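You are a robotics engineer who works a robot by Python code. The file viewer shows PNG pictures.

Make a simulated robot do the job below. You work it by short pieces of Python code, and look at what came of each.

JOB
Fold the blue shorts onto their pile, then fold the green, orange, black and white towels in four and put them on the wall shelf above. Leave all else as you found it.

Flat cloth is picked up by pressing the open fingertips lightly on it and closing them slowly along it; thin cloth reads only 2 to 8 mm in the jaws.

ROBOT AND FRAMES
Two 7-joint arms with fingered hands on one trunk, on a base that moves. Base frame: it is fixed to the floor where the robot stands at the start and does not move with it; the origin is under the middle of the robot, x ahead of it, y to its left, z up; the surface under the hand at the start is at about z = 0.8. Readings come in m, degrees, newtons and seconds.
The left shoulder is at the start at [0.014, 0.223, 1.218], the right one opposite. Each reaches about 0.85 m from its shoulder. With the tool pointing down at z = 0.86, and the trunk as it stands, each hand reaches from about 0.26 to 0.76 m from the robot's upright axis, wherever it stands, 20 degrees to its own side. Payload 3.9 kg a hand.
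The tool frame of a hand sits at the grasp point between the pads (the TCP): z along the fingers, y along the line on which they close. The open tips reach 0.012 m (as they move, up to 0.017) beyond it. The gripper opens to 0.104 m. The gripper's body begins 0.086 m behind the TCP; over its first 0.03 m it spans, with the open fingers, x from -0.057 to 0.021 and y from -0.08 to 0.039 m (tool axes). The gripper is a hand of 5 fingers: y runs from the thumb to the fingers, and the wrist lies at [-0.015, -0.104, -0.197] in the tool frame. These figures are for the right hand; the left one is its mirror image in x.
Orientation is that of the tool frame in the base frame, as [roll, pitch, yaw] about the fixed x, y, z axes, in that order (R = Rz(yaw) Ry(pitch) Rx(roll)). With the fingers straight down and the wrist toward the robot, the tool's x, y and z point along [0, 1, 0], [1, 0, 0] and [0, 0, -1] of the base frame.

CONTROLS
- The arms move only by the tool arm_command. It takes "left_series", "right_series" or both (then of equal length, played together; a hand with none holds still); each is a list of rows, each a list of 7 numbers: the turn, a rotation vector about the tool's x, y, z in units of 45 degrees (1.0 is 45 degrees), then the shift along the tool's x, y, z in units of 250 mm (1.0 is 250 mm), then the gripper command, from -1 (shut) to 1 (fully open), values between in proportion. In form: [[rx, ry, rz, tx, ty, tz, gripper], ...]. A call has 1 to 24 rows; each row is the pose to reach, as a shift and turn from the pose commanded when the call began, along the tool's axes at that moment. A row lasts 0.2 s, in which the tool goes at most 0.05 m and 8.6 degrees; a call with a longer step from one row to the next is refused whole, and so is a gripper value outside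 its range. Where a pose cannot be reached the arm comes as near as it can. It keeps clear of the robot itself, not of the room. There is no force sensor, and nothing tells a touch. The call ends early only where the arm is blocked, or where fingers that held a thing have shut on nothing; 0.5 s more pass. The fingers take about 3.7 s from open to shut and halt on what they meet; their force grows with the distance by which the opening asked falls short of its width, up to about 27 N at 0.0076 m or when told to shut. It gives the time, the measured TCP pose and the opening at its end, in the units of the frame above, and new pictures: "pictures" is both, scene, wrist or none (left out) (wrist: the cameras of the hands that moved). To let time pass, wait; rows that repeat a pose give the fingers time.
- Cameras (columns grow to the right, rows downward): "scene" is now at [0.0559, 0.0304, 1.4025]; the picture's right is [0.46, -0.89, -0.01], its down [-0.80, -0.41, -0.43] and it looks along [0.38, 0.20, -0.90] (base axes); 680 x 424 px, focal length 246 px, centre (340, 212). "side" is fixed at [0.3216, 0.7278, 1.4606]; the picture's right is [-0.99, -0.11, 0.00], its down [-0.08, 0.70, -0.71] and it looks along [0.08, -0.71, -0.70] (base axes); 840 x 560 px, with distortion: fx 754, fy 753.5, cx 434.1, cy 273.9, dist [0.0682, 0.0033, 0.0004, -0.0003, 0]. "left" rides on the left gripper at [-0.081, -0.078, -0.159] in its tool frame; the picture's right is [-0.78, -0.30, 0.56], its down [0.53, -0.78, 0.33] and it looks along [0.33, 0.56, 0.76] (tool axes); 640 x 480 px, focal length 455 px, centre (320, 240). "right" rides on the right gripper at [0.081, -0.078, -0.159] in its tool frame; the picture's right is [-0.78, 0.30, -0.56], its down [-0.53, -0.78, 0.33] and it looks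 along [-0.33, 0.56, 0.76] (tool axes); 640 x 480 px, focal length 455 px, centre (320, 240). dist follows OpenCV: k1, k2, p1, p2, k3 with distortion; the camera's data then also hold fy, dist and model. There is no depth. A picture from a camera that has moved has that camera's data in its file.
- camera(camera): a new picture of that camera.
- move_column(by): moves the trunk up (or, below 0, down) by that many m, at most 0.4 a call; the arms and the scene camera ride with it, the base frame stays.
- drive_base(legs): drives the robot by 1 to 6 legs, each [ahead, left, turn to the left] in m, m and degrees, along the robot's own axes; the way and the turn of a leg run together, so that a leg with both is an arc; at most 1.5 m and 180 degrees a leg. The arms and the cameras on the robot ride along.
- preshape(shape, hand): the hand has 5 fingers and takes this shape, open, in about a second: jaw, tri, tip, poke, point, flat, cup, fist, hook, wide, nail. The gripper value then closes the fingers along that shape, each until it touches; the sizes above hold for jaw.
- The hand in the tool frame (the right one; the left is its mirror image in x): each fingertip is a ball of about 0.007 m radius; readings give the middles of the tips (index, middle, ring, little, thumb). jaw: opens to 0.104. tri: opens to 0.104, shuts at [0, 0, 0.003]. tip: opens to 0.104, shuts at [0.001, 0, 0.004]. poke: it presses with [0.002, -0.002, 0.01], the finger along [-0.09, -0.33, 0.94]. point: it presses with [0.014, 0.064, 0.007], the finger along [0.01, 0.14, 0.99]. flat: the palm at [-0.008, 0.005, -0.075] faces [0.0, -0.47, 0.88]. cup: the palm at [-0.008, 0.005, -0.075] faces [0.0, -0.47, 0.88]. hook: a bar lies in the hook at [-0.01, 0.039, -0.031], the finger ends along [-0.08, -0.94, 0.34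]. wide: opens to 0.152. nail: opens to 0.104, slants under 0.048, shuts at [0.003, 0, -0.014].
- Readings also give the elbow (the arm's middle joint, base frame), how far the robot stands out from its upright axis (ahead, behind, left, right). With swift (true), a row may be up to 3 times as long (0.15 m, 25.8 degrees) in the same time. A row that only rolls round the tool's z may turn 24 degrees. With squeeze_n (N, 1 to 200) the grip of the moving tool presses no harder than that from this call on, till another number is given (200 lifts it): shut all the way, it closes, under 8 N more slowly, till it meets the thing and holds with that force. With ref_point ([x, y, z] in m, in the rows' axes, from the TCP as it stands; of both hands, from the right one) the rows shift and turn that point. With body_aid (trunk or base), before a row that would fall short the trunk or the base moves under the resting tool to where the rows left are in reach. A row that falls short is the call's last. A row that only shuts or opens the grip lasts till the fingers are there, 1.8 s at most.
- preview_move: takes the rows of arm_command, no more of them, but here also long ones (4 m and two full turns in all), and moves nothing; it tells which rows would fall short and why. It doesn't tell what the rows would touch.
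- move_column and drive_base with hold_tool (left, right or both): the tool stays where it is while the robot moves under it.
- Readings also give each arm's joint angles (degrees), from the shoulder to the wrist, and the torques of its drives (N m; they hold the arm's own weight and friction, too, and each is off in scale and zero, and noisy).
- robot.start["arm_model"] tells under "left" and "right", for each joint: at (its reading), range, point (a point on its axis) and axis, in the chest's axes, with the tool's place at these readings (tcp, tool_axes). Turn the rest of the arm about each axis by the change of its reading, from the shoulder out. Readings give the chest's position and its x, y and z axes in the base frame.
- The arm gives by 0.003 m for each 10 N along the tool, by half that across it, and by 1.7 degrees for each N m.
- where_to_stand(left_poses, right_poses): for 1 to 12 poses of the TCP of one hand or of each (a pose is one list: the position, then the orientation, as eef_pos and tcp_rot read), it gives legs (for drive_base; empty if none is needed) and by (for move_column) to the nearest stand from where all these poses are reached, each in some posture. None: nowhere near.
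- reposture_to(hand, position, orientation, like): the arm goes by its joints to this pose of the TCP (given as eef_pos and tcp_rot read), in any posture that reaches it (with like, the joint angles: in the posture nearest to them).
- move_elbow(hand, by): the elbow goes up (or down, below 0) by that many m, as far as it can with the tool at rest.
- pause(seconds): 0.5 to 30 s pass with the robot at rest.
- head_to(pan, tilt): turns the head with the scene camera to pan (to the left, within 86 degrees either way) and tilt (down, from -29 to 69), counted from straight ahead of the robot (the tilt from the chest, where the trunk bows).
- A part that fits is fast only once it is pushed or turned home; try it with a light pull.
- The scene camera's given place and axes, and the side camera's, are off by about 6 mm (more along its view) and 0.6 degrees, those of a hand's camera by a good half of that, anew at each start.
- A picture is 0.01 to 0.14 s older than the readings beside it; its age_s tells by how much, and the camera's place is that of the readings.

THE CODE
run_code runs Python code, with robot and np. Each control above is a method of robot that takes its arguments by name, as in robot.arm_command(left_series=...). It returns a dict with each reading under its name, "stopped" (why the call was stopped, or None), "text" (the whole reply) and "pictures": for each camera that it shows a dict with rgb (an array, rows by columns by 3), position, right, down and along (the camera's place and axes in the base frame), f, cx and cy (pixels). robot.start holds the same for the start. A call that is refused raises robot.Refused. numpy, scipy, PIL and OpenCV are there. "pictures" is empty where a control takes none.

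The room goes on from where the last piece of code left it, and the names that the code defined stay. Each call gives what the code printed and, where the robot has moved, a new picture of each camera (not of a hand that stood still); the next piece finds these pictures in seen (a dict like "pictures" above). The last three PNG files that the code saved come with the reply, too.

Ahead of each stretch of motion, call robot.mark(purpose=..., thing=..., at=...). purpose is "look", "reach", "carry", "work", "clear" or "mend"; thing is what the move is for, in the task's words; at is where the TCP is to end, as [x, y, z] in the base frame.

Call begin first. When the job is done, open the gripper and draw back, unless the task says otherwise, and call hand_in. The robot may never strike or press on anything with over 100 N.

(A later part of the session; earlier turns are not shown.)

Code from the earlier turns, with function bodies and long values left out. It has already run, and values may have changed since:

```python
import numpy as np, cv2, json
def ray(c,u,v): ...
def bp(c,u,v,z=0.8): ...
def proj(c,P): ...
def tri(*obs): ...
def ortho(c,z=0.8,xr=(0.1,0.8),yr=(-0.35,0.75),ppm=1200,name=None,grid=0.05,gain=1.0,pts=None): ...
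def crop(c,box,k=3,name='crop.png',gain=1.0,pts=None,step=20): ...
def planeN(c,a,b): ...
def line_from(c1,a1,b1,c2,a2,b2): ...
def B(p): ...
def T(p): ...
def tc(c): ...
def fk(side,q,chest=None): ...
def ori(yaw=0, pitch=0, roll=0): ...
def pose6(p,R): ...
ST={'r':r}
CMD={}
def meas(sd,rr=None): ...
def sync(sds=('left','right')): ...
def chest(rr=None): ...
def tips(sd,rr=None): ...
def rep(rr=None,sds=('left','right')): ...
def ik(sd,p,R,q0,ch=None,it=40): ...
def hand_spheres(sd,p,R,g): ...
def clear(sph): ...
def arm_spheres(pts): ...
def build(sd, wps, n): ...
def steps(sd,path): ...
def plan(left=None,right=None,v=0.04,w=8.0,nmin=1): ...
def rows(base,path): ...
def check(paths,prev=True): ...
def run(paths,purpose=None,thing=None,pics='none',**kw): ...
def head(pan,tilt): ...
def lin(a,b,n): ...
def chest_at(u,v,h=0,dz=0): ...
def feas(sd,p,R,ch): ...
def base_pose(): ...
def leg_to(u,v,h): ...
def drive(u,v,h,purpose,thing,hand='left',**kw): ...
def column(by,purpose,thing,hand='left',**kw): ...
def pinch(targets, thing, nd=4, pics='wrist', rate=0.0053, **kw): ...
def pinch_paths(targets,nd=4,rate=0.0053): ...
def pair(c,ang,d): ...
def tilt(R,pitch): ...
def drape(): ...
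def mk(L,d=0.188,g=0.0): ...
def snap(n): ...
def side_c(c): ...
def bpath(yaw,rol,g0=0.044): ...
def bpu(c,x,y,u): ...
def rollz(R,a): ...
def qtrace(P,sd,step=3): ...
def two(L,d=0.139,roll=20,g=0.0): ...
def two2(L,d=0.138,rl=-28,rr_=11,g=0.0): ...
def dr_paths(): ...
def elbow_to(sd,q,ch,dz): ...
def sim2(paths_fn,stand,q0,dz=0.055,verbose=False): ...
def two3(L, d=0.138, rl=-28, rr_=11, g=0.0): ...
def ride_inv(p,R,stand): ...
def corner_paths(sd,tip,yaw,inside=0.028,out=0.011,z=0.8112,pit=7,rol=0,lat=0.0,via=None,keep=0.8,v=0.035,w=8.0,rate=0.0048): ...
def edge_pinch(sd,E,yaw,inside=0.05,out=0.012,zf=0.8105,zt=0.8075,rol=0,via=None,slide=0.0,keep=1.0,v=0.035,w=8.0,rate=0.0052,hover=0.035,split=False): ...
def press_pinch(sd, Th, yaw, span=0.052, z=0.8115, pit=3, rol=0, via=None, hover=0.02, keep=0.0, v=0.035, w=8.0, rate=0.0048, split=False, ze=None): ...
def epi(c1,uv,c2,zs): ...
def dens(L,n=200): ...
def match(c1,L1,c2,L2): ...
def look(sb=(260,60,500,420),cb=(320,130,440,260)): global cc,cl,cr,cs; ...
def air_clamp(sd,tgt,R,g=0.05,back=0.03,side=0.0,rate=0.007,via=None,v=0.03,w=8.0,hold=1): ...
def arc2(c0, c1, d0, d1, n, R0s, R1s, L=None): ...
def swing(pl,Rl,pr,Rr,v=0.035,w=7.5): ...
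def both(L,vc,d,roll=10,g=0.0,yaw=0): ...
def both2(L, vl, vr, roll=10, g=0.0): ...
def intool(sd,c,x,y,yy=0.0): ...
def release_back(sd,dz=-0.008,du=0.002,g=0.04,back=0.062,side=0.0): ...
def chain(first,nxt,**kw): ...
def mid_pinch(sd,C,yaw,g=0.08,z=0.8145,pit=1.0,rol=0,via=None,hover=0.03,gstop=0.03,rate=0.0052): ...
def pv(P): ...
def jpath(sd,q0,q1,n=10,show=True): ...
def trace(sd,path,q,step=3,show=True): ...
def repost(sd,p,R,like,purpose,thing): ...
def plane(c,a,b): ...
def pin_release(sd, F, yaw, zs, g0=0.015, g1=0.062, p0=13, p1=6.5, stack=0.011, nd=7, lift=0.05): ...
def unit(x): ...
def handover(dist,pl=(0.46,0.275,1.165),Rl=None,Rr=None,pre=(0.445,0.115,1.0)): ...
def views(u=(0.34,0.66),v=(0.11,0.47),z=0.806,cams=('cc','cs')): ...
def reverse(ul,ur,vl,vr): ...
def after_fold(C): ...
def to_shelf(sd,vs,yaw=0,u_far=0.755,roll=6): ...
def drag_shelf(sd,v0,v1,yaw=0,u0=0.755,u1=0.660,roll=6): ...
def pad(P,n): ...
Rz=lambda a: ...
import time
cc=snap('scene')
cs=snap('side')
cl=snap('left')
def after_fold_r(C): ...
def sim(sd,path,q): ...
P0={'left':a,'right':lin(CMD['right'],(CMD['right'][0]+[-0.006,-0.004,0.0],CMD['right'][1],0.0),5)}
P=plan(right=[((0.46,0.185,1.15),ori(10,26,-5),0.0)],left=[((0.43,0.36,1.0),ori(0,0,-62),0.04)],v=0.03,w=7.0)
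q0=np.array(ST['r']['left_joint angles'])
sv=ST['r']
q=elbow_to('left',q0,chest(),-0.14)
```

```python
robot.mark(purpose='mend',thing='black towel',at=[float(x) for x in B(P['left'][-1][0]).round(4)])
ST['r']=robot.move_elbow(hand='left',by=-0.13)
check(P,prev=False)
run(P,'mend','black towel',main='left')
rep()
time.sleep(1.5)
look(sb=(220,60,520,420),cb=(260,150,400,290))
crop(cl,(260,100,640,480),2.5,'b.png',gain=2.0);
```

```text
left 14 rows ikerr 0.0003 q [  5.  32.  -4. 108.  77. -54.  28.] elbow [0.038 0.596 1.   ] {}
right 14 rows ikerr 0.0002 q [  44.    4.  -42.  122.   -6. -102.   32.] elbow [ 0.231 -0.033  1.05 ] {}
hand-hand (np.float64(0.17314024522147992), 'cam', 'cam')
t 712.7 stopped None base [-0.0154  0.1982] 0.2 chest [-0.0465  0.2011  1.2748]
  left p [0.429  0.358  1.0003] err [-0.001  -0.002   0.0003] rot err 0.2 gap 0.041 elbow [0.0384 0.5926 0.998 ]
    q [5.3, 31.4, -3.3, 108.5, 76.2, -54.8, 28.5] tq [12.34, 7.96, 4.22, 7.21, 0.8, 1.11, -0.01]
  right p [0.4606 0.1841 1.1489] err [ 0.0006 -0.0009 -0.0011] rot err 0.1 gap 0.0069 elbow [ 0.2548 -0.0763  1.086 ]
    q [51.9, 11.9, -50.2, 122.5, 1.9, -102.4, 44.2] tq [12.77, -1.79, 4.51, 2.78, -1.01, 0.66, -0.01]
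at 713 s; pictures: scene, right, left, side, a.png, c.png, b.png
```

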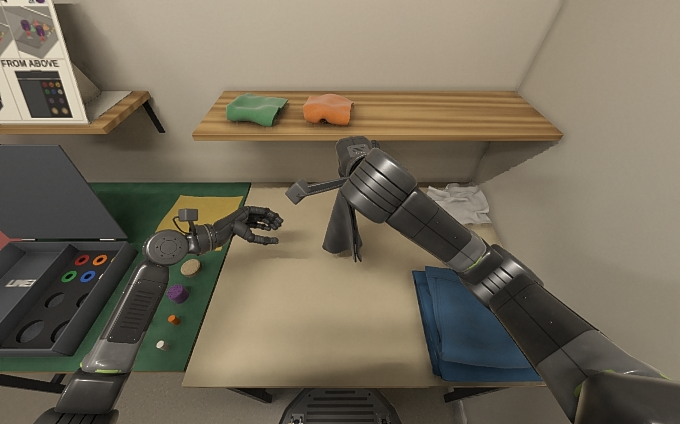

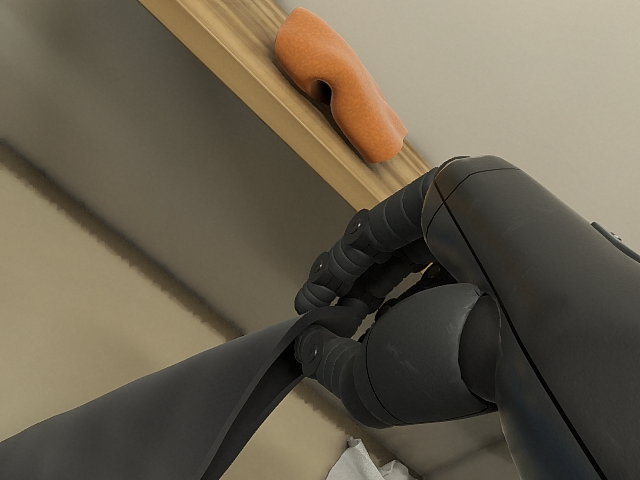

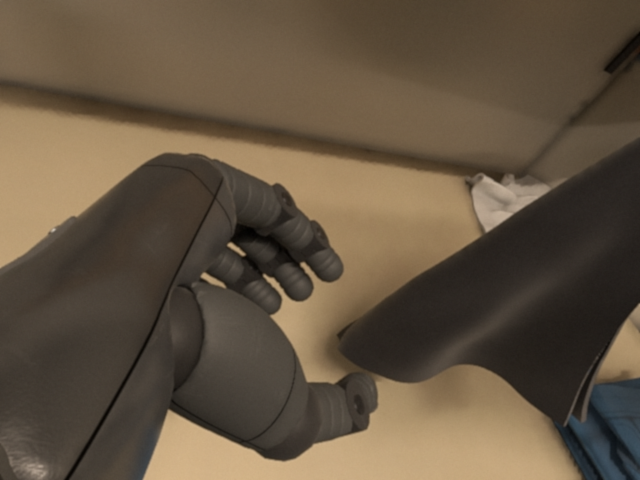

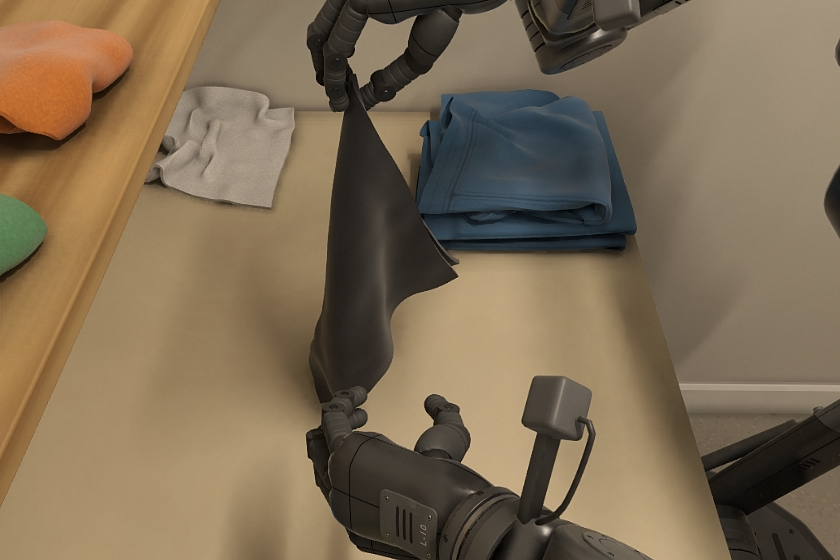

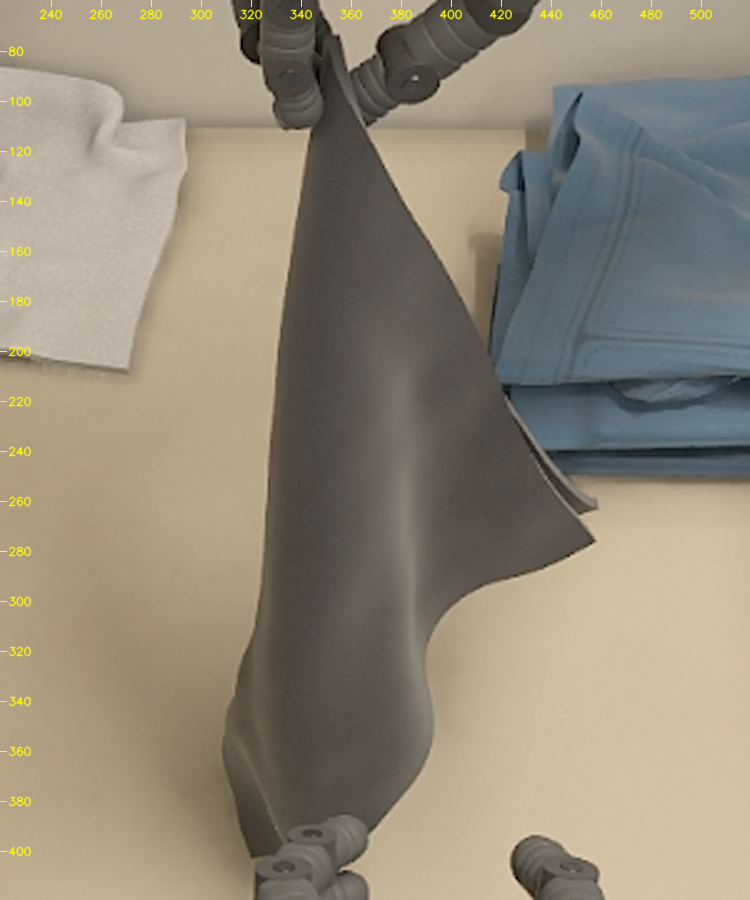

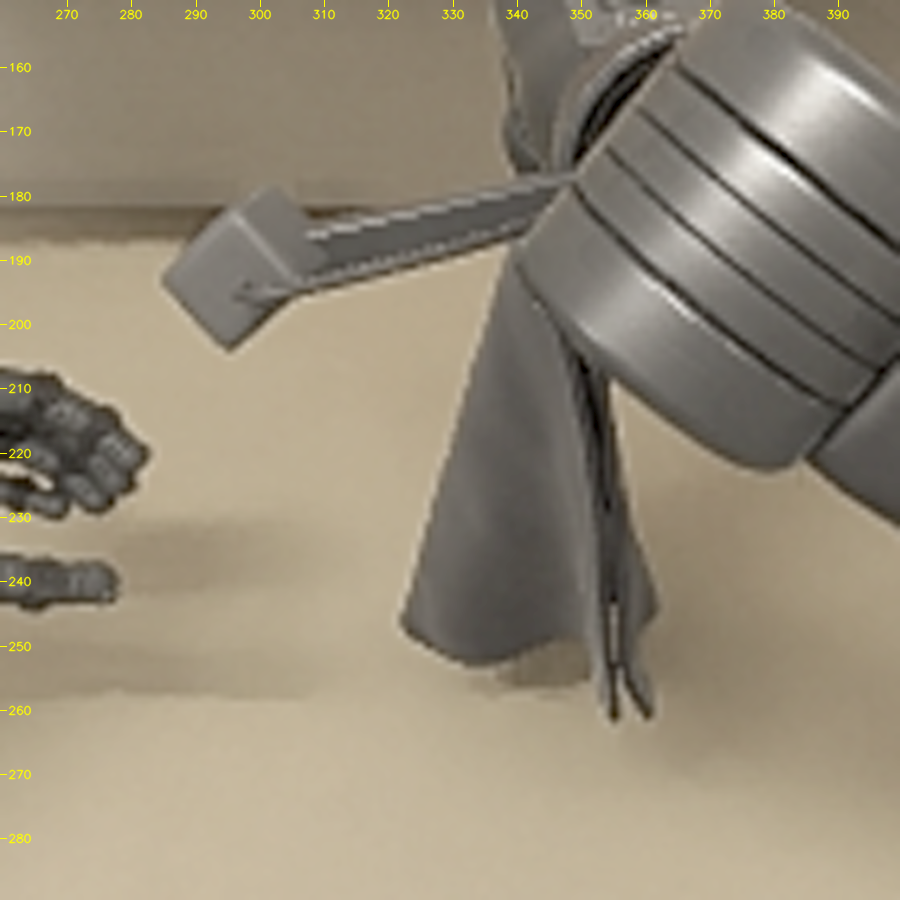

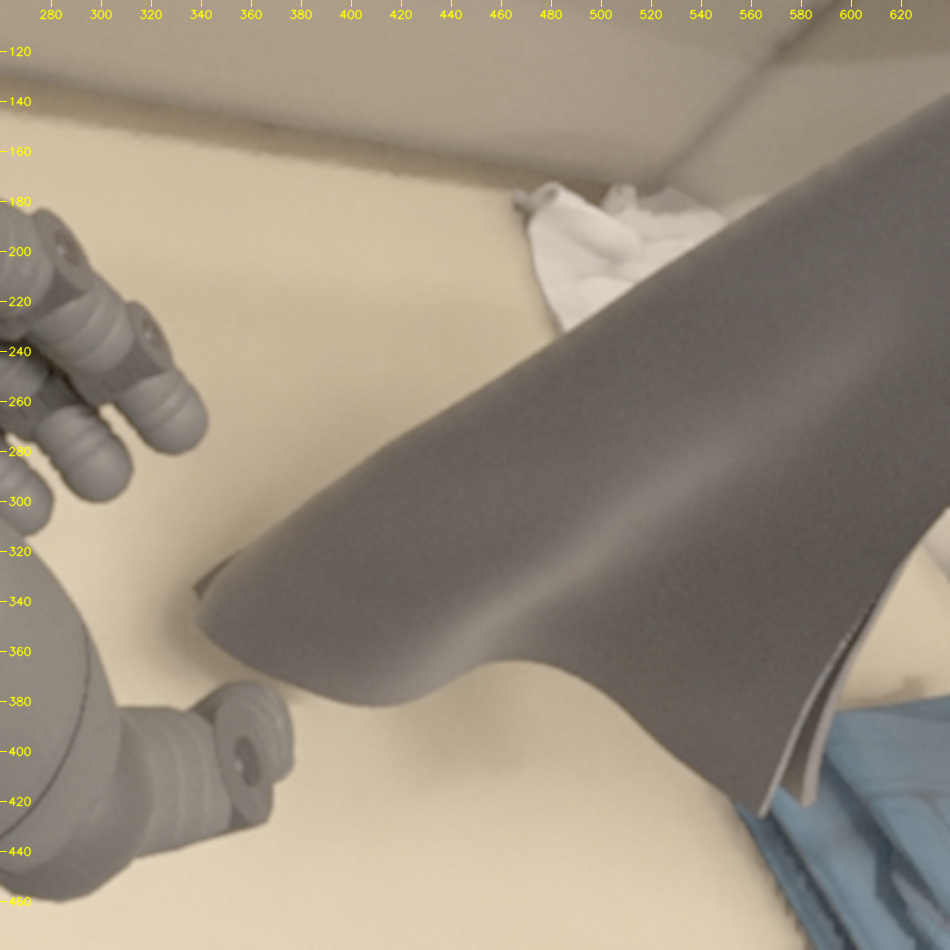

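```python
print(tri((cs,457.5,276),(cl,565,425),(cc,355,261)),tri((cs,458,261),(cl,583,421),(cc,360.3,261)))
qr=np.array(ST['r']['right_joint angles']);ql=np.array(ST['r']['left_joint angles'])
for pos,o in [((0.50,0.17,1.15),(-15,28,-20)),((0.50,0.14,1.15),(-15,35,-20)),((0.50,0.14,1.15),(0,32,-25)),((0.51,0.15,1.15),(-25,30,-8)),((0.51,0.15,1.15),(-35,30,0)),((0.51,0.18,1.15),(-10,30,-10))]:
    path=lin(CMD['right'],(np.array(pos),ori(*o),0),6);print('R',pos,o,sim('right',path,qr),clear(hand_spheres('right',*path[-1]))['shelf'])
for pos,o in [((0.44,0.22,0.96),(45,0,-62)),((0.44,0.21,0.96),(55,0,-62)),((0.43,0.19,0.96),(70,0,-62)),((0.43,0.19,0.96),(70,0,-45)),((0.43,0.19,0.96),(85,0,-55))]:
    path=lin(CMD['left'],(np.array(pos),ori(*o),0),10);print('L',pos,o,sim('left',path,ql),(path[-1][0]+path[-1][1]@[0.015,-0.104,-0.197]).round(3), robot.preview_move(left_series=rows(CMD['left'],path))['text'][:150])
```

```text
(array([0.3758, 0.1642, 0.9432]), [0.0018, 0.002, 0.0009]) (array([0.3743, 0.1507, 0.9482]), [0.0019, 0.0016, 0.0006])
R (0.5, 0.17, 1.15) (-15, 28, -20) (array([  52.,   -9.,  -49.,   96.,  -37., -115.,   36.]), array([0.252, 0.043, 1.086]), 'vmin', np.float64(-0.061), 'margin', 0) (np.float64(0.07399557764930155), 'f')
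R (0.5, 0.14, 1.15) (-15, 35, -20) (array([  52.,   -0.,  -56.,  102.,  -35., -115.,   42.]), array([ 0.259, -0.006,  1.085]), 'vmin', np.float64(-0.067), 'margin', 0) (np.float64(0.0793109165527305), 'f')
R (0.5, 0.14, 1.15) (0, 32, -25) (array([  59.,    9.,  -62.,  109.,  -17., -112.,   44.]), array([ 0.276, -0.058,  1.115]), 'vmin', np.float64(-0.072), 'margin', 3) (np.float64(0.08119653363647425), 'f')
R (0.51, 0.15, 1.15) (-25, 30, -8) (array([  52.,   -4.,  -49.,   99.,  -33., -115.,   48.]), array([0.257, 0.016, 1.086]), 'vmin', np.float64(-0.064), 'margin', 0) (np.float64(0.06883989336643366), 'f')
R (0.51, 0.15, 1.15) (-35, 30, 0) (array([  50.,   -7.,  -46.,   98.,  -39., -115.,   53.]), array([0.249, 0.032, 1.078]), 'vmin', np.float64(-0.063), 'margin', 0) (np.float64(0.07110180298164512), 'f')
R (0.51, 0.18, 1.15) (-10, 30, -10) (array([  58.,    3.,  -57.,  104.,  -16., -111.,   52.]), array([ 0.276, -0.021,  1.11 ]), 'vmin', np.float64(-0.066), 'margin', 4) (np.float64(0.07153554391178786), 'f')
L (0.44, 0.22, 0.96) (45, 0, -62) (array([-13., -23., -14., 115., -22., -37.,  68.]), array([-0.058,  0.293,  0.978]), 'vmin', np.float64(0.293), 'margin', 0) [0.238 0.274 1.039] every row is in reach
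left fingertips at the last pose, as now bent (base frame): [[0.432, 0.286, 0.964], [0.427, 0.292, 0.949], [0.418, 0.299, 0.935]
L (0.44, 0.21, 0.96) (55, 0, -62) (array([-14., -23., -21., 111., -50., -40.,  96.]), array([-0.059,  0.289,  0.981]), 'vmin', np.float64(0.289), 'margin', 0) [0.232 0.229 1.039] every row is in reach
left fingertips at the last pose, as now bent (base frame): [[0.43, 0.279, 0.964], [0.424, 0.284, 0.949], [0.414, 0.29, 0.935], 
L (0.43, 0.19, 0.96) (70, 0, -62) (array([-10., -23., -33., 102., -77., -58., 127.]), array([-0.042,  0.286,  0.98 ]), 'vmin', np.float64(0.286), 'margin', 0) [0.224 0.154 1.039] every row is in reach
left fingertips at the last pose, as now bent (base frame): [[0.417, 0.262, 0.963], [0.409, 0.265, 0.948], [0.398, 0.268, 0.935]
L (0.43, 0.19, 0.96) (70, 0, -45) (array([  0., -23., -35., 103., -64., -79., 108.]), array([0.009, 0.285, 0.978]), 'vmin', np.float64(0.285), 'margin', 0) [0.254 0.144 1.089] every row is in reach
left fingertips at the last pose, as now bent (base frame): [[0.417, 0.262, 0.961], [0.406, 0.266, 0.949], [0.392, 0.269, 0.94],
L (0.43, 0.19, 0.96) (85, 0, -55) (array([  3., -23., -40.,  92., -76., -86., 133.]), array([0.023, 0.284, 0.98 ]), 'vmin', np.float64(0.284), 'margin', 0) [0.252 0.101 1.061] every row is in reach
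left fingertips at the last pose, as now bent (base frame): [[0.41, 0.265, 0.963], [0.4, 0.265, 0.949], [0.387, 0.265, 0.937], [
at 713 s; pictures: scene, side
```

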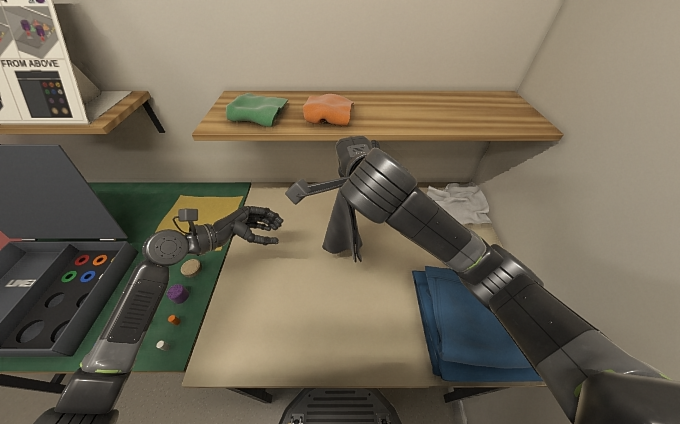

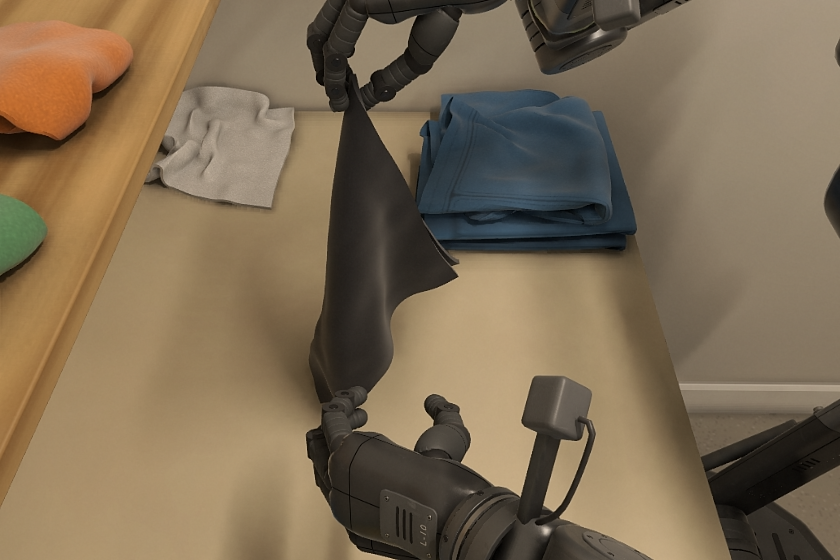

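```python
for pos in [(0.51,0.17,1.17),(0.51,0.21,1.17),(0.52,0.25,1.17)]:
  for o in [(60,20,-50),(45,25,-50),(35,30,-50),(30,35,-45)]:
    path=lin(CMD['right'],(np.array(pos),ori(*o),0),8);print('R',pos,o,sim('right',path,qr),round(clear(hand_spheres('right',*path[-1]))['shelf'][0],3))
for pos,o in [((0.46,0.24,0.965),(35,0,-62)),((0.46,0.24,0.965),(45,0,-62)),((0.46,0.28,0.965),(45,0,-62)),((0.46,0.28,0.965),(45,-10,-62))]:
    path=lin(CMD['left'],(np.array(pos),ori(*o),0),10);print('L',pos,o,sim('left',path,ql))
```

```text
R (0.51, 0.17, 1.17) (60, 20, -50) (array([ 62.,  28., -62., 120.,  12., -73.,   9.]), array([ 0.261, -0.159,  1.146]), 'vmin', np.float64(-0.159), 'margin', 16) 0.098
R (0.51, 0.17, 1.17) (45, 25, -50) (array([ 63.,  20., -66., 118.,  -3., -88.,  21.]), array([ 0.275, -0.119,  1.14 ]), 'vmin', np.float64(-0.119), 'margin', 14) 0.092
R (0.51, 0.17, 1.17) (35, 30, -50) (array([ 64.,  15., -70., 114., -13., -96.,  28.]), array([ 0.282, -0.092,  1.139]), 'vmin', np.float64(-0.092), 'margin', 13) 0.088
R (0.51, 0.17, 1.17) (30, 35, -45) (array([ 62.,  15., -69., 114., -17., -97.,  33.]), array([ 0.279, -0.088,  1.129]), 'vmin', np.float64(-0.088), 'margin', 13) 0.089
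R (0.51, 0.21, 1.17) (60, 20, -50) (array([ 64.,  21., -65., 116.,   9., -76.,  11.]), array([ 0.278, -0.123,  1.149]), 'vmin', np.float64(-0.123), 'margin', 16) 0.098
R (0.51, 0.21, 1.17) (45, 25, -50) (array([ 65.,  14., -69., 113.,  -5., -90.,  22.]), array([ 0.288, -0.082,  1.145]), 'vmin', np.float64(-0.082), 'margin', 14) 0.092
R (0.51, 0.21, 1.17) (35, 30, -50) (array([ 65.,   9., -73., 108., -14., -98.,  30.]), array([ 0.292, -0.054,  1.145]), 'vmin', np.float64(-0.072), 'margin', 13) 0.088
R (0.51, 0.21, 1.17) (30, 35, -45) (array([ 64.,   8., -72., 108., -18., -98.,  35.]), array([ 0.288, -0.051,  1.135]), 'vmin', np.float64(-0.071), 'margin', 13) 0.089
R (0.52, 0.25, 1.17) (60, 20, -50) (array([ 67.,  14., -67., 109.,   7., -76.,  13.]), array([ 0.291, -0.086,  1.155]), 'vmin', np.float64(-0.086), 'margin', 16) 0.088
R (0.52, 0.25, 1.17) (45, 25, -50) (array([ 67.,   7., -71., 105.,  -6., -89.,  24.]), array([ 0.296, -0.044,  1.153]), 'vmin', np.float64(-0.071), 'margin', 14) 0.082
R (0.52, 0.25, 1.17) (35, 30, -50) (array([ 67.,   2., -74., 100., -14., -97.,  31.]), array([ 0.297, -0.016,  1.153]), 'vmin', np.float64(-0.067), 'margin', 13) 0.079
R (0.52, 0.25, 1.17) (30, 35, -45) (array([ 65.,   2., -73., 100., -18., -97.,  36.]), array([ 0.293, -0.013,  1.144]), 'vmin', np.float64(-0.067), 'margin', 13) 0.08
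L (0.46, 0.24, 0.965) (35, 0, -62) (array([ -5., -10., -11., 115.,  -0., -44.,  61.]), array([-0.016,  0.363,  0.953]), 'vmin', np.float64(0.363), 'margin', 13)
L (0.46, 0.24, 0.965) (45, 0, -62) (array([ -9., -20., -11., 115., -17., -40.,  67.]), array([-0.035,  0.308,  0.97 ]), 'vmin', np.float64(0.308), 'margin', 3)
L (0.46, 0.28, 0.965) (45, 0, -62) (array([ -8., -15.,  -7., 117.,  -9., -42.,  64.]), array([-0.033,  0.335,  0.96 ]), 'vmin', np.float64(0.335), 'margin', 8)
L (0.46, 0.28, 0.965) (45, -10, -62) (array([ -5., -11.,  -8., 118.,  -6., -53.,  74.]), array([-0.014,  0.36 ,  0.953]), 'vmin', np.float64(0.36), 'margin', 12)
at 713 s; pictures: none, as the robot has not moved
```

```python
P=plan(right=[((0.505,0.205,1.17),ori(33,23,-50),0.0)],left=[((0.41,0.345,0.99),ori(26,0,-62),0.036)],v=0.025,w=6.5)
check(P,prev=False);qtrace(P,'right',4)
run(P,'mend','black towel',main='left')
rep()
time.sleep(1.8)
look(sb=(220,60,520,420),cb=(250,150,390,290))
crop(cl,(260,100,640,480),2.5,'b.png',gain=2.0);
```

```text
left 8 rows ikerr 0.0000 q [-10.  14.  -0. 126.  33. -49.  55.] elbow [-0.043  0.503  0.959] {}
right 8 rows ikerr 0.0002 q [  68.    7.  -71.  107.   -8. -103.   25.] elbow [ 0.297 -0.044  1.157] {}
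hand-hand (np.float64(0.0513713425048329), 'cam', 'cam')
    [54, 11, -52, 121, 1, -103, 42]
    [63, 9, -64, 112, -5, -104, 32]
    [68, 7, -71, 107, -8, -103, 25]
t 715.4 stopped None base [-0.0154  0.1982] 0.2 chest [-0.0468  0.2008  1.2747]
  left p [0.4092 0.3432 0.9901] err [-0.0008 -0.0018  0.0001] rot err 0.4 gap 0.0363 elbow [-0.0429  0.5004  0.958 ]
    q [-9.9, 13.8, -0.2, 126.4, 33.1, -49.4, 54.8] tq [7.17, 3.48, 2.19, 8.19, 0.24, 1.67, -0.06]
  right p [0.5051 0.2042 1.1697] err [ 0.0001 -0.0008 -0.0003] rot err 0.6 gap 0.0067 elbow [ 0.2968 -0.0449  1.155 ]
    q [67.4, 7.1, -71.0, 107.3, -8.1, -103.2, 25.3] tq [13.83, -1.18, 6.32, 2.71, -1.2, 0.34, 0.03]
at 718 s; pictures: scene, right, left, side, a.png, c.png, b.png
```

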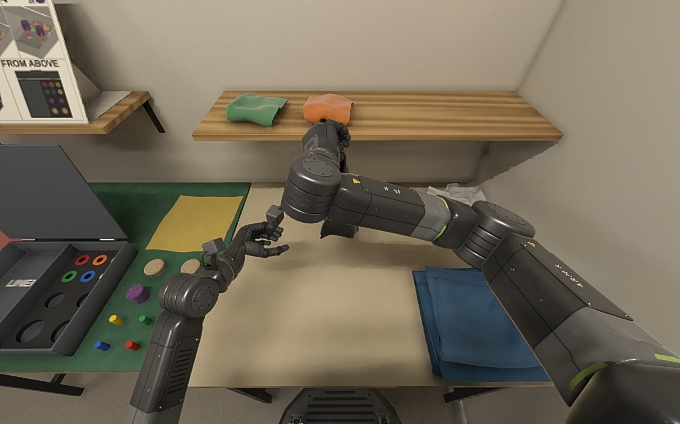

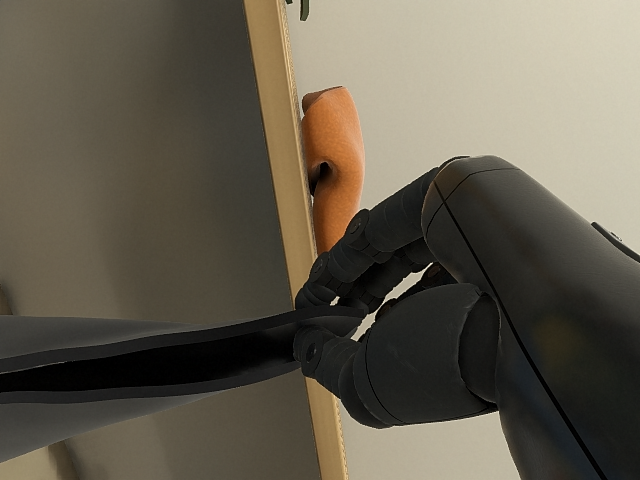

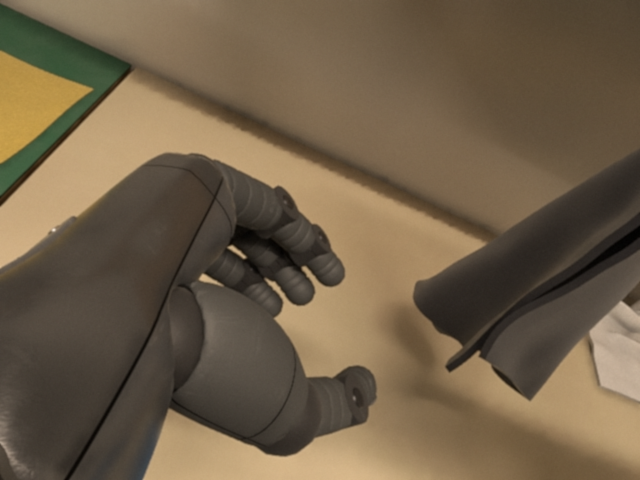

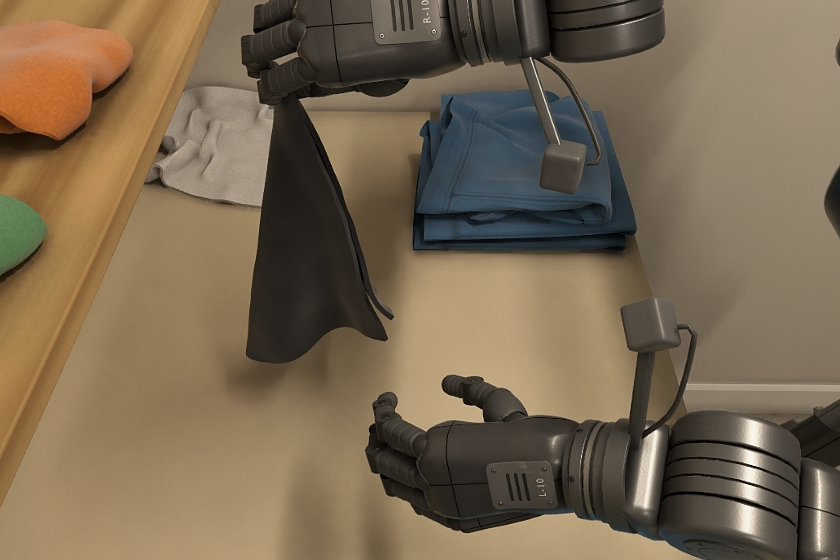

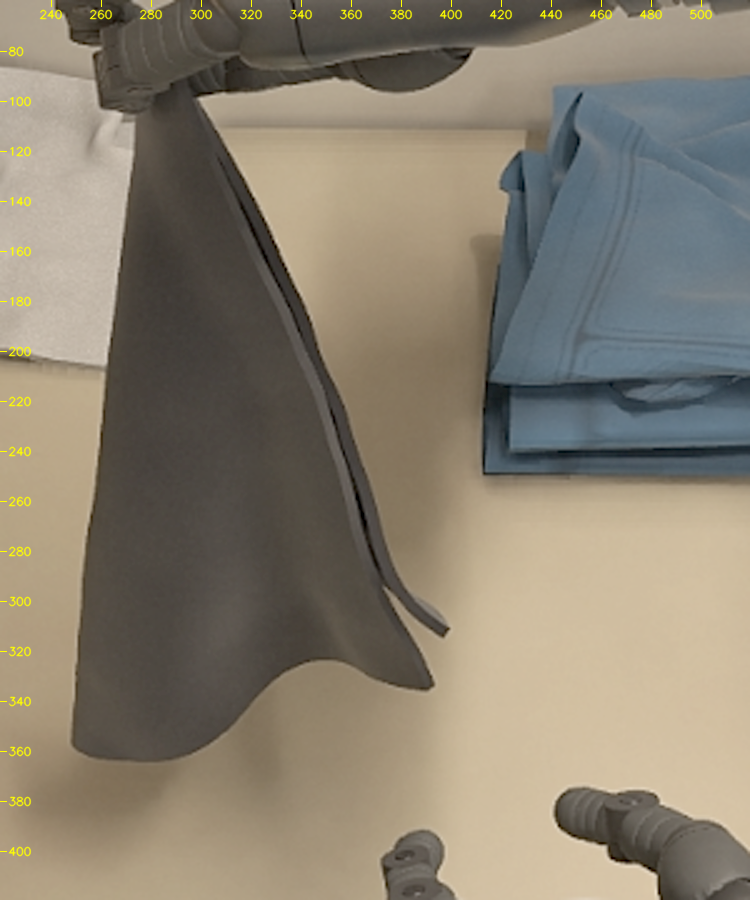

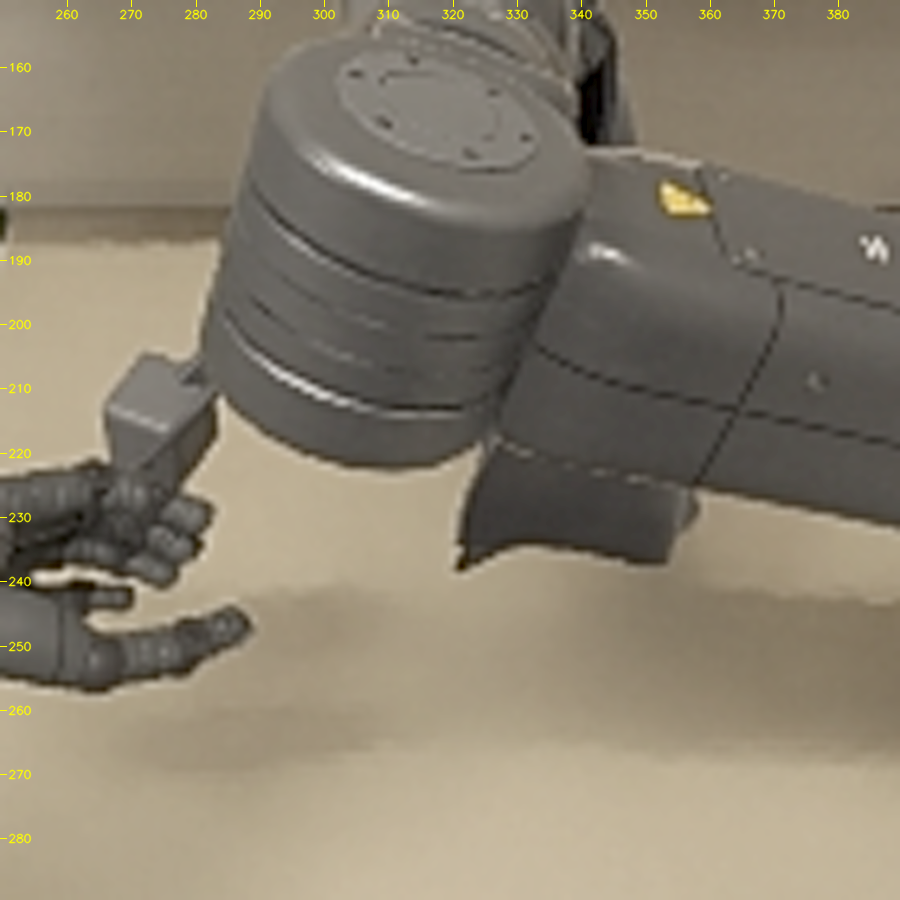

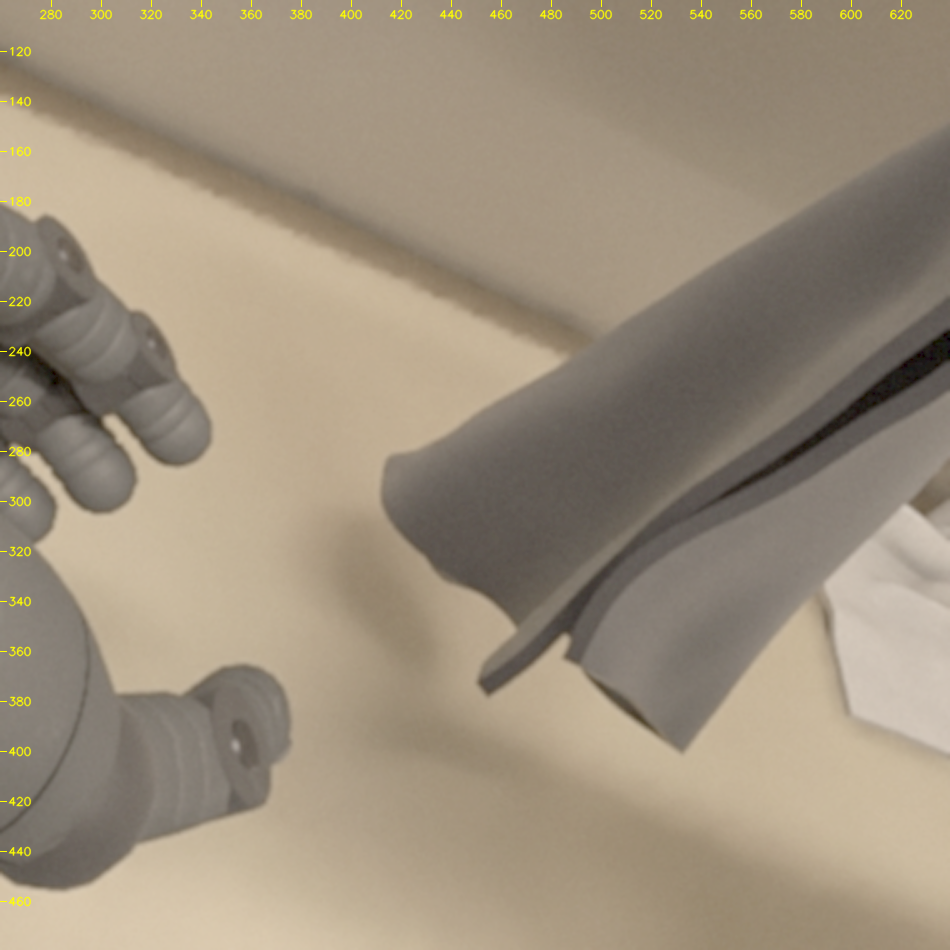

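```python
Ka,e=tri((cs,392.5,334),(cl,453,374),(cc,321,238));print('e1 tip',Ka,e,tri((cs,392.5,334),(cl,453,374)))
Kb,e=tri((cs,398,312),(cl,488,363));print('e2 tip',Kb,e)
E=match(cs,[(381,311),(371,291),(358,255),(346,215)],cl,[(453,374),(485,346),(505,321),(530,300),(570,274),(610,244)])
Eb=match(cs,[(385,301),(376,288)],cl,[(488,363),(497,341),(512,321),(540,302)])
print('lower edge');E2=match(cs,[(375,332),(360,325),(345,323),(330,331),(315,348)],cl,[(453,369),(466,350),(458,340),(440,331),(425,317),(414,300)])
print('lower edge e2');E3=match(cc,[(326,235),(332,234),(340,235),(353,237)],cl,[(488,363),(505,377),(520,390),(532,400)])
```

```text
e1 tip [0.4368 0.2505 0.9557] [0.0003, 0.001, 0.0007] (array([0.4372, 0.2488, 0.9537]), [0.0, 0.0])
e2 tip [0.4316 0.2469 0.9799] [0.0002, 0.0002]
(381, 311) (array([0.4466, 0.2422, 0.9763]), [0.0002, 0.0002])
(371, 291) (array([0.4539, 0.241 , 1.0001]), [0.0002, 0.0002])
(358, 255) (array([0.4632, 0.2307, 1.0329]), [0.0001, 0.0001])
(346, 215) (array([0.4749, 0.2125, 1.0522]), [0.0068, 0.0068])
(385, 301) (array([0.4421, 0.247 , 0.9944]), [0.0, 0.0])
(376, 288) (array([0.4494, 0.242 , 1.005 ]), [0.0001, 0.0001])
lower edge
(375, 332) (array([0.4516, 0.2574, 0.9665]), [0.0, 0.0])
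(360, 325) (array([0.4685, 0.2246, 0.9383]), [0.0001, 0.0001])
(345, 323) (array([0.4846, 0.2091, 0.9236]), [0.0003, 0.0003])
(330, 331) (array([0.505 , 0.1833, 0.8832]), [0.0001, 0.0001])
(315, 348) (array([0.5133, 0.2241, 0.9057]), [0.0001, 0.0001])
lower edge e2
(326, 235) (array([0.4332, 0.2368, 0.9749]), [0.0, 0.0])
(332, 234) (array([0.4492, 0.2223, 0.9578]), [0.0, 0.0])
(340, 235) (array([0.4546, 0.2011, 0.9462]), [0.0, 0.0])
(353, 237) (array([0.4612, 0.1652, 0.9281]), [0.0, 0.0])
at 718 s; pictures: none, as the robot has not moved
```

```python
tgt=np.array([0.4545,0.2355,0.9575]);Rl=ori(42,0,-82)
PA=air_clamp('left',tgt,Rl,g=0.032,back=0.045,side=0.004)
k=[i for i,x in enumerate(PA) if np.linalg.norm(x[0]-tgt)<0.004][0]+1;print(k,len(PA))
P={'left':PA,'right':[CMD['right']]*len(PA)}
check(P);qtrace(P,'left',2)
```

```text
6 11
left 11 rows ikerr 0.0001 q [-13. -15.  -8. 106.  17. -14.  51.] elbow [-0.057  0.335  0.963] {}
right 11 rows ikerr 0.0000 q [  67.    7.  -71.  107.   -8. -103.   25.] elbow [ 0.297 -0.044  1.156] {}
hand-hand (np.float64(0.05069308434989947), 'cam', 'cam')
preview: every row is in reach
left fingertips at the last pose, as now bent (base frame): [[0.443, 0.301, 0.963], [0.442, 0.303, 0.946], [0.438, 0.308, 0.93], [0.429, 0.319, 0.917], [0.408, 0.264, 0.957]]
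right fingertips at the last pose, as now bent (base frame): [[0.487, 0.271, 1.167], [0.49, 0.259, 1.179], [0.489, 0.245, 1.191], [0.484, 0.242, 1.21], [0.476, 0.258, 1.167]]
    [-12, 9, -1, 125, 30, -44, 55]
    [-16, -4, -5, 119, 23, -26, 53]
    [-15, -13, -8, 109, 19, -14, 52]
    [-12, -15, -8, 106, 17, -14, 51]
    [-13, -15, -8, 106, 17, -14, 51]
    [-13, -15, -8, 106, 17, -14, 51]
at 719 s; pictures: scene, side
```

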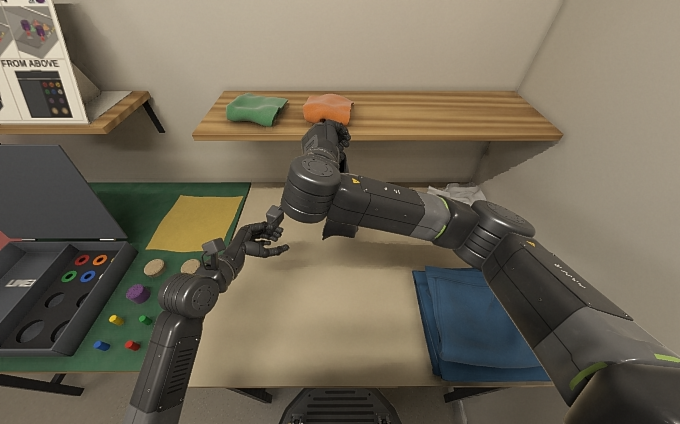

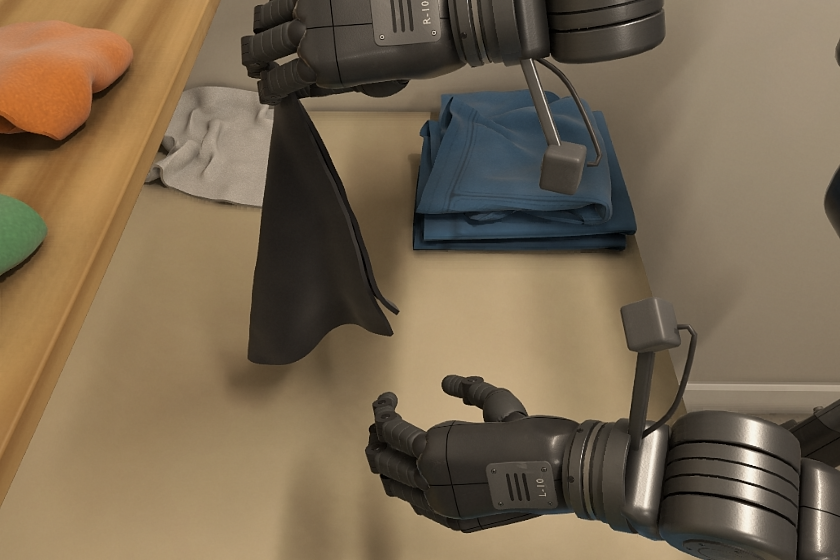

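```python
Rl=ori(42,-10,-82)
PA=air_clamp('left',tgt,Rl,g=0.032,back=0.045,side=0.003)
k=[i for i,x in enumerate(PA) if np.linalg.norm(x[0]-tgt)<0.004][0]+1
run({'left':PA[:k]},'mend','black towel')
rep(sds=('left',))
look(sb=(300,240,460,400),cb=(280,200,370,280))
crop(cl,(240,180,520,440),3.4,'b.png',gain=2.0);
```

```text
t 721.3 stopped None base [-0.0154  0.1981] 0.2 chest [-0.0463  0.2002  1.2748]
  left p [0.4549 0.234  0.957 ] err [-0.0007 -0.0025 -0.0002] rot err 0.3 gap 0.0265 elbow [-0.0054  0.4769  0.952 ]
    q [-2.7, 11.3, -31.2, 108.9, -35.7, -31.2, 137.6] tq [9.46, -0.95, 0.88, 9.61, -0.59, 1.14, -0.07]
at 722 s; pictures: scene, left, side, a.png, c.png, b.png
```

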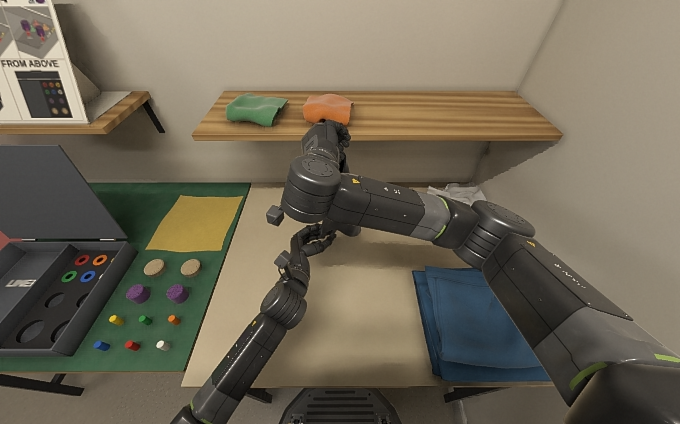

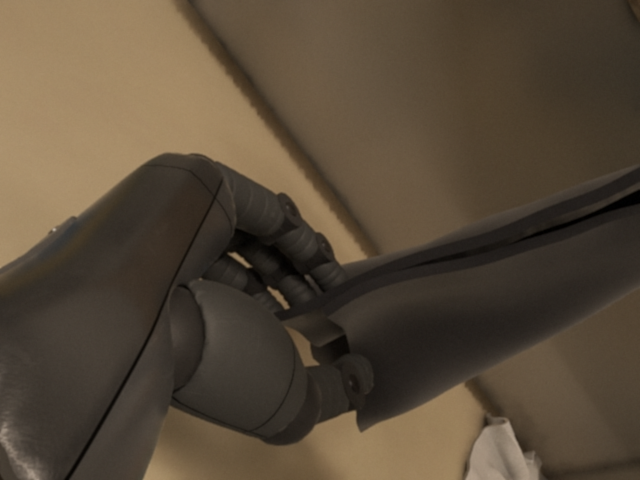

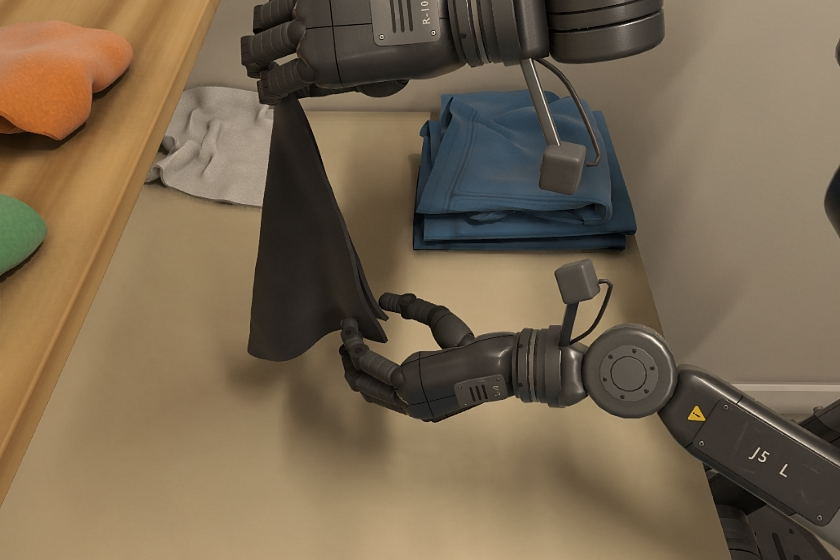

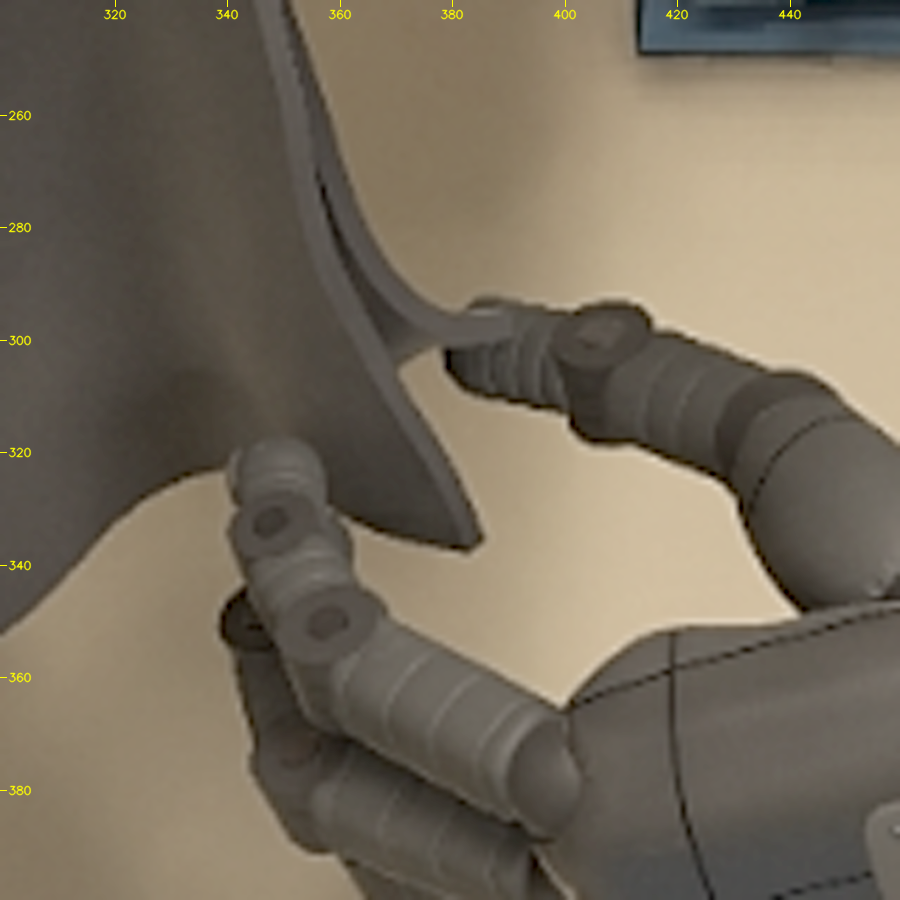

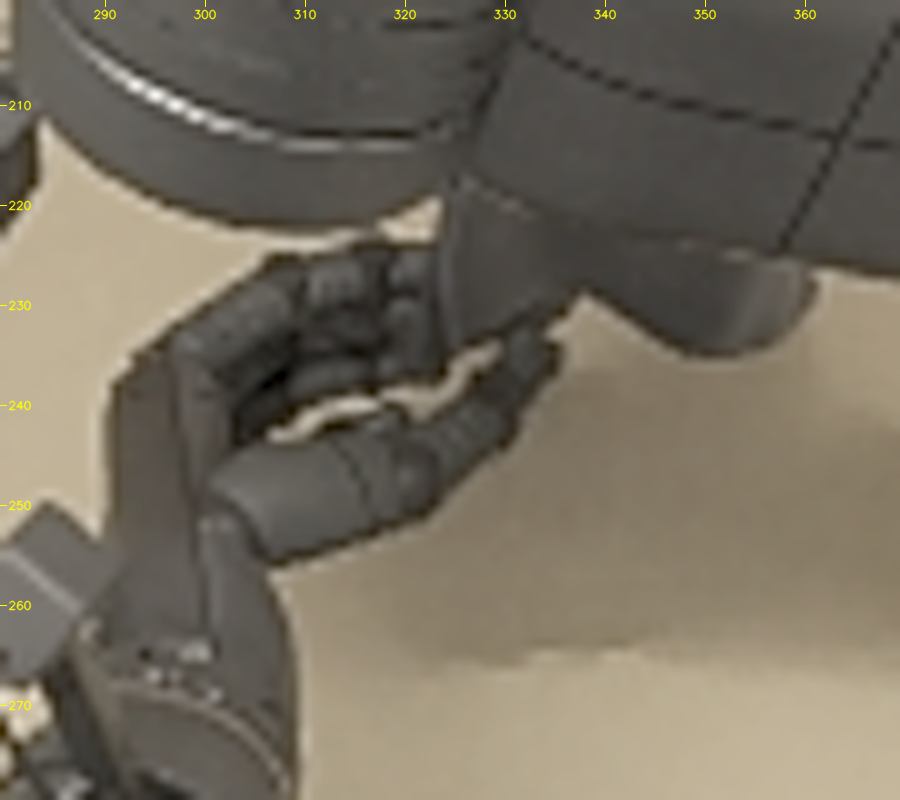

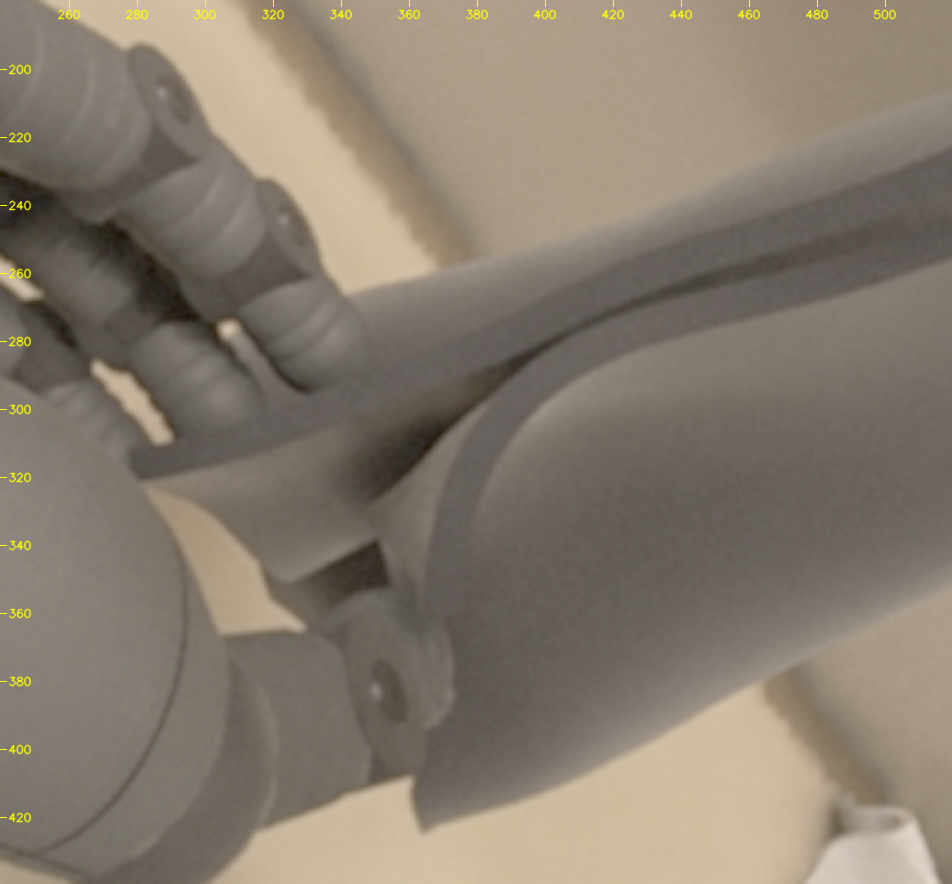

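```python
run({'left':PA[k:]},'mend','black towel',squeeze_n=12)
rep()
look(sb=(300,240,460,400),cb=(280,200,370,280))
crop(cl,(240,180,520,440),3.4,'b.png',gain=2.0);
print(np.linalg.norm(CMD['right'][0]-CMD['left'][0]))
```

```text
t 723.5 stopped None base [-0.0154  0.1982] 0.2 chest [-0.0465  0.2003  1.2749]
  left p [0.4542 0.2337 0.9572] err [-0.0003 -0.0018 -0.0003] rot err 0.3 gap 0.014 elbow [-0.0065  0.476   0.952 ]
    q [-2.8, 11.2, -31.1, 109.0, -35.7, -31.2, 137.4] tq [8.23, -2.25, 1.12, 9.38, -0.67, 1.2, -0.01]
  right p [0.5056 0.2035 1.1693] err [ 0.0006 -0.0015 -0.0007] rot err 0.3 gap 0.0067 elbow [ 0.2978 -0.045   1.156 ]
    q [67.4, 7.1, -71.2, 107.1, -8.1, -103.2, 25.0] tq [14.28, -1.88, 6.32, 2.43, -1.19, 0.39, -0.01]
0.2205374117921945
at 724 s; pictures: scene, left, side, a.png, c.png, b.png
```

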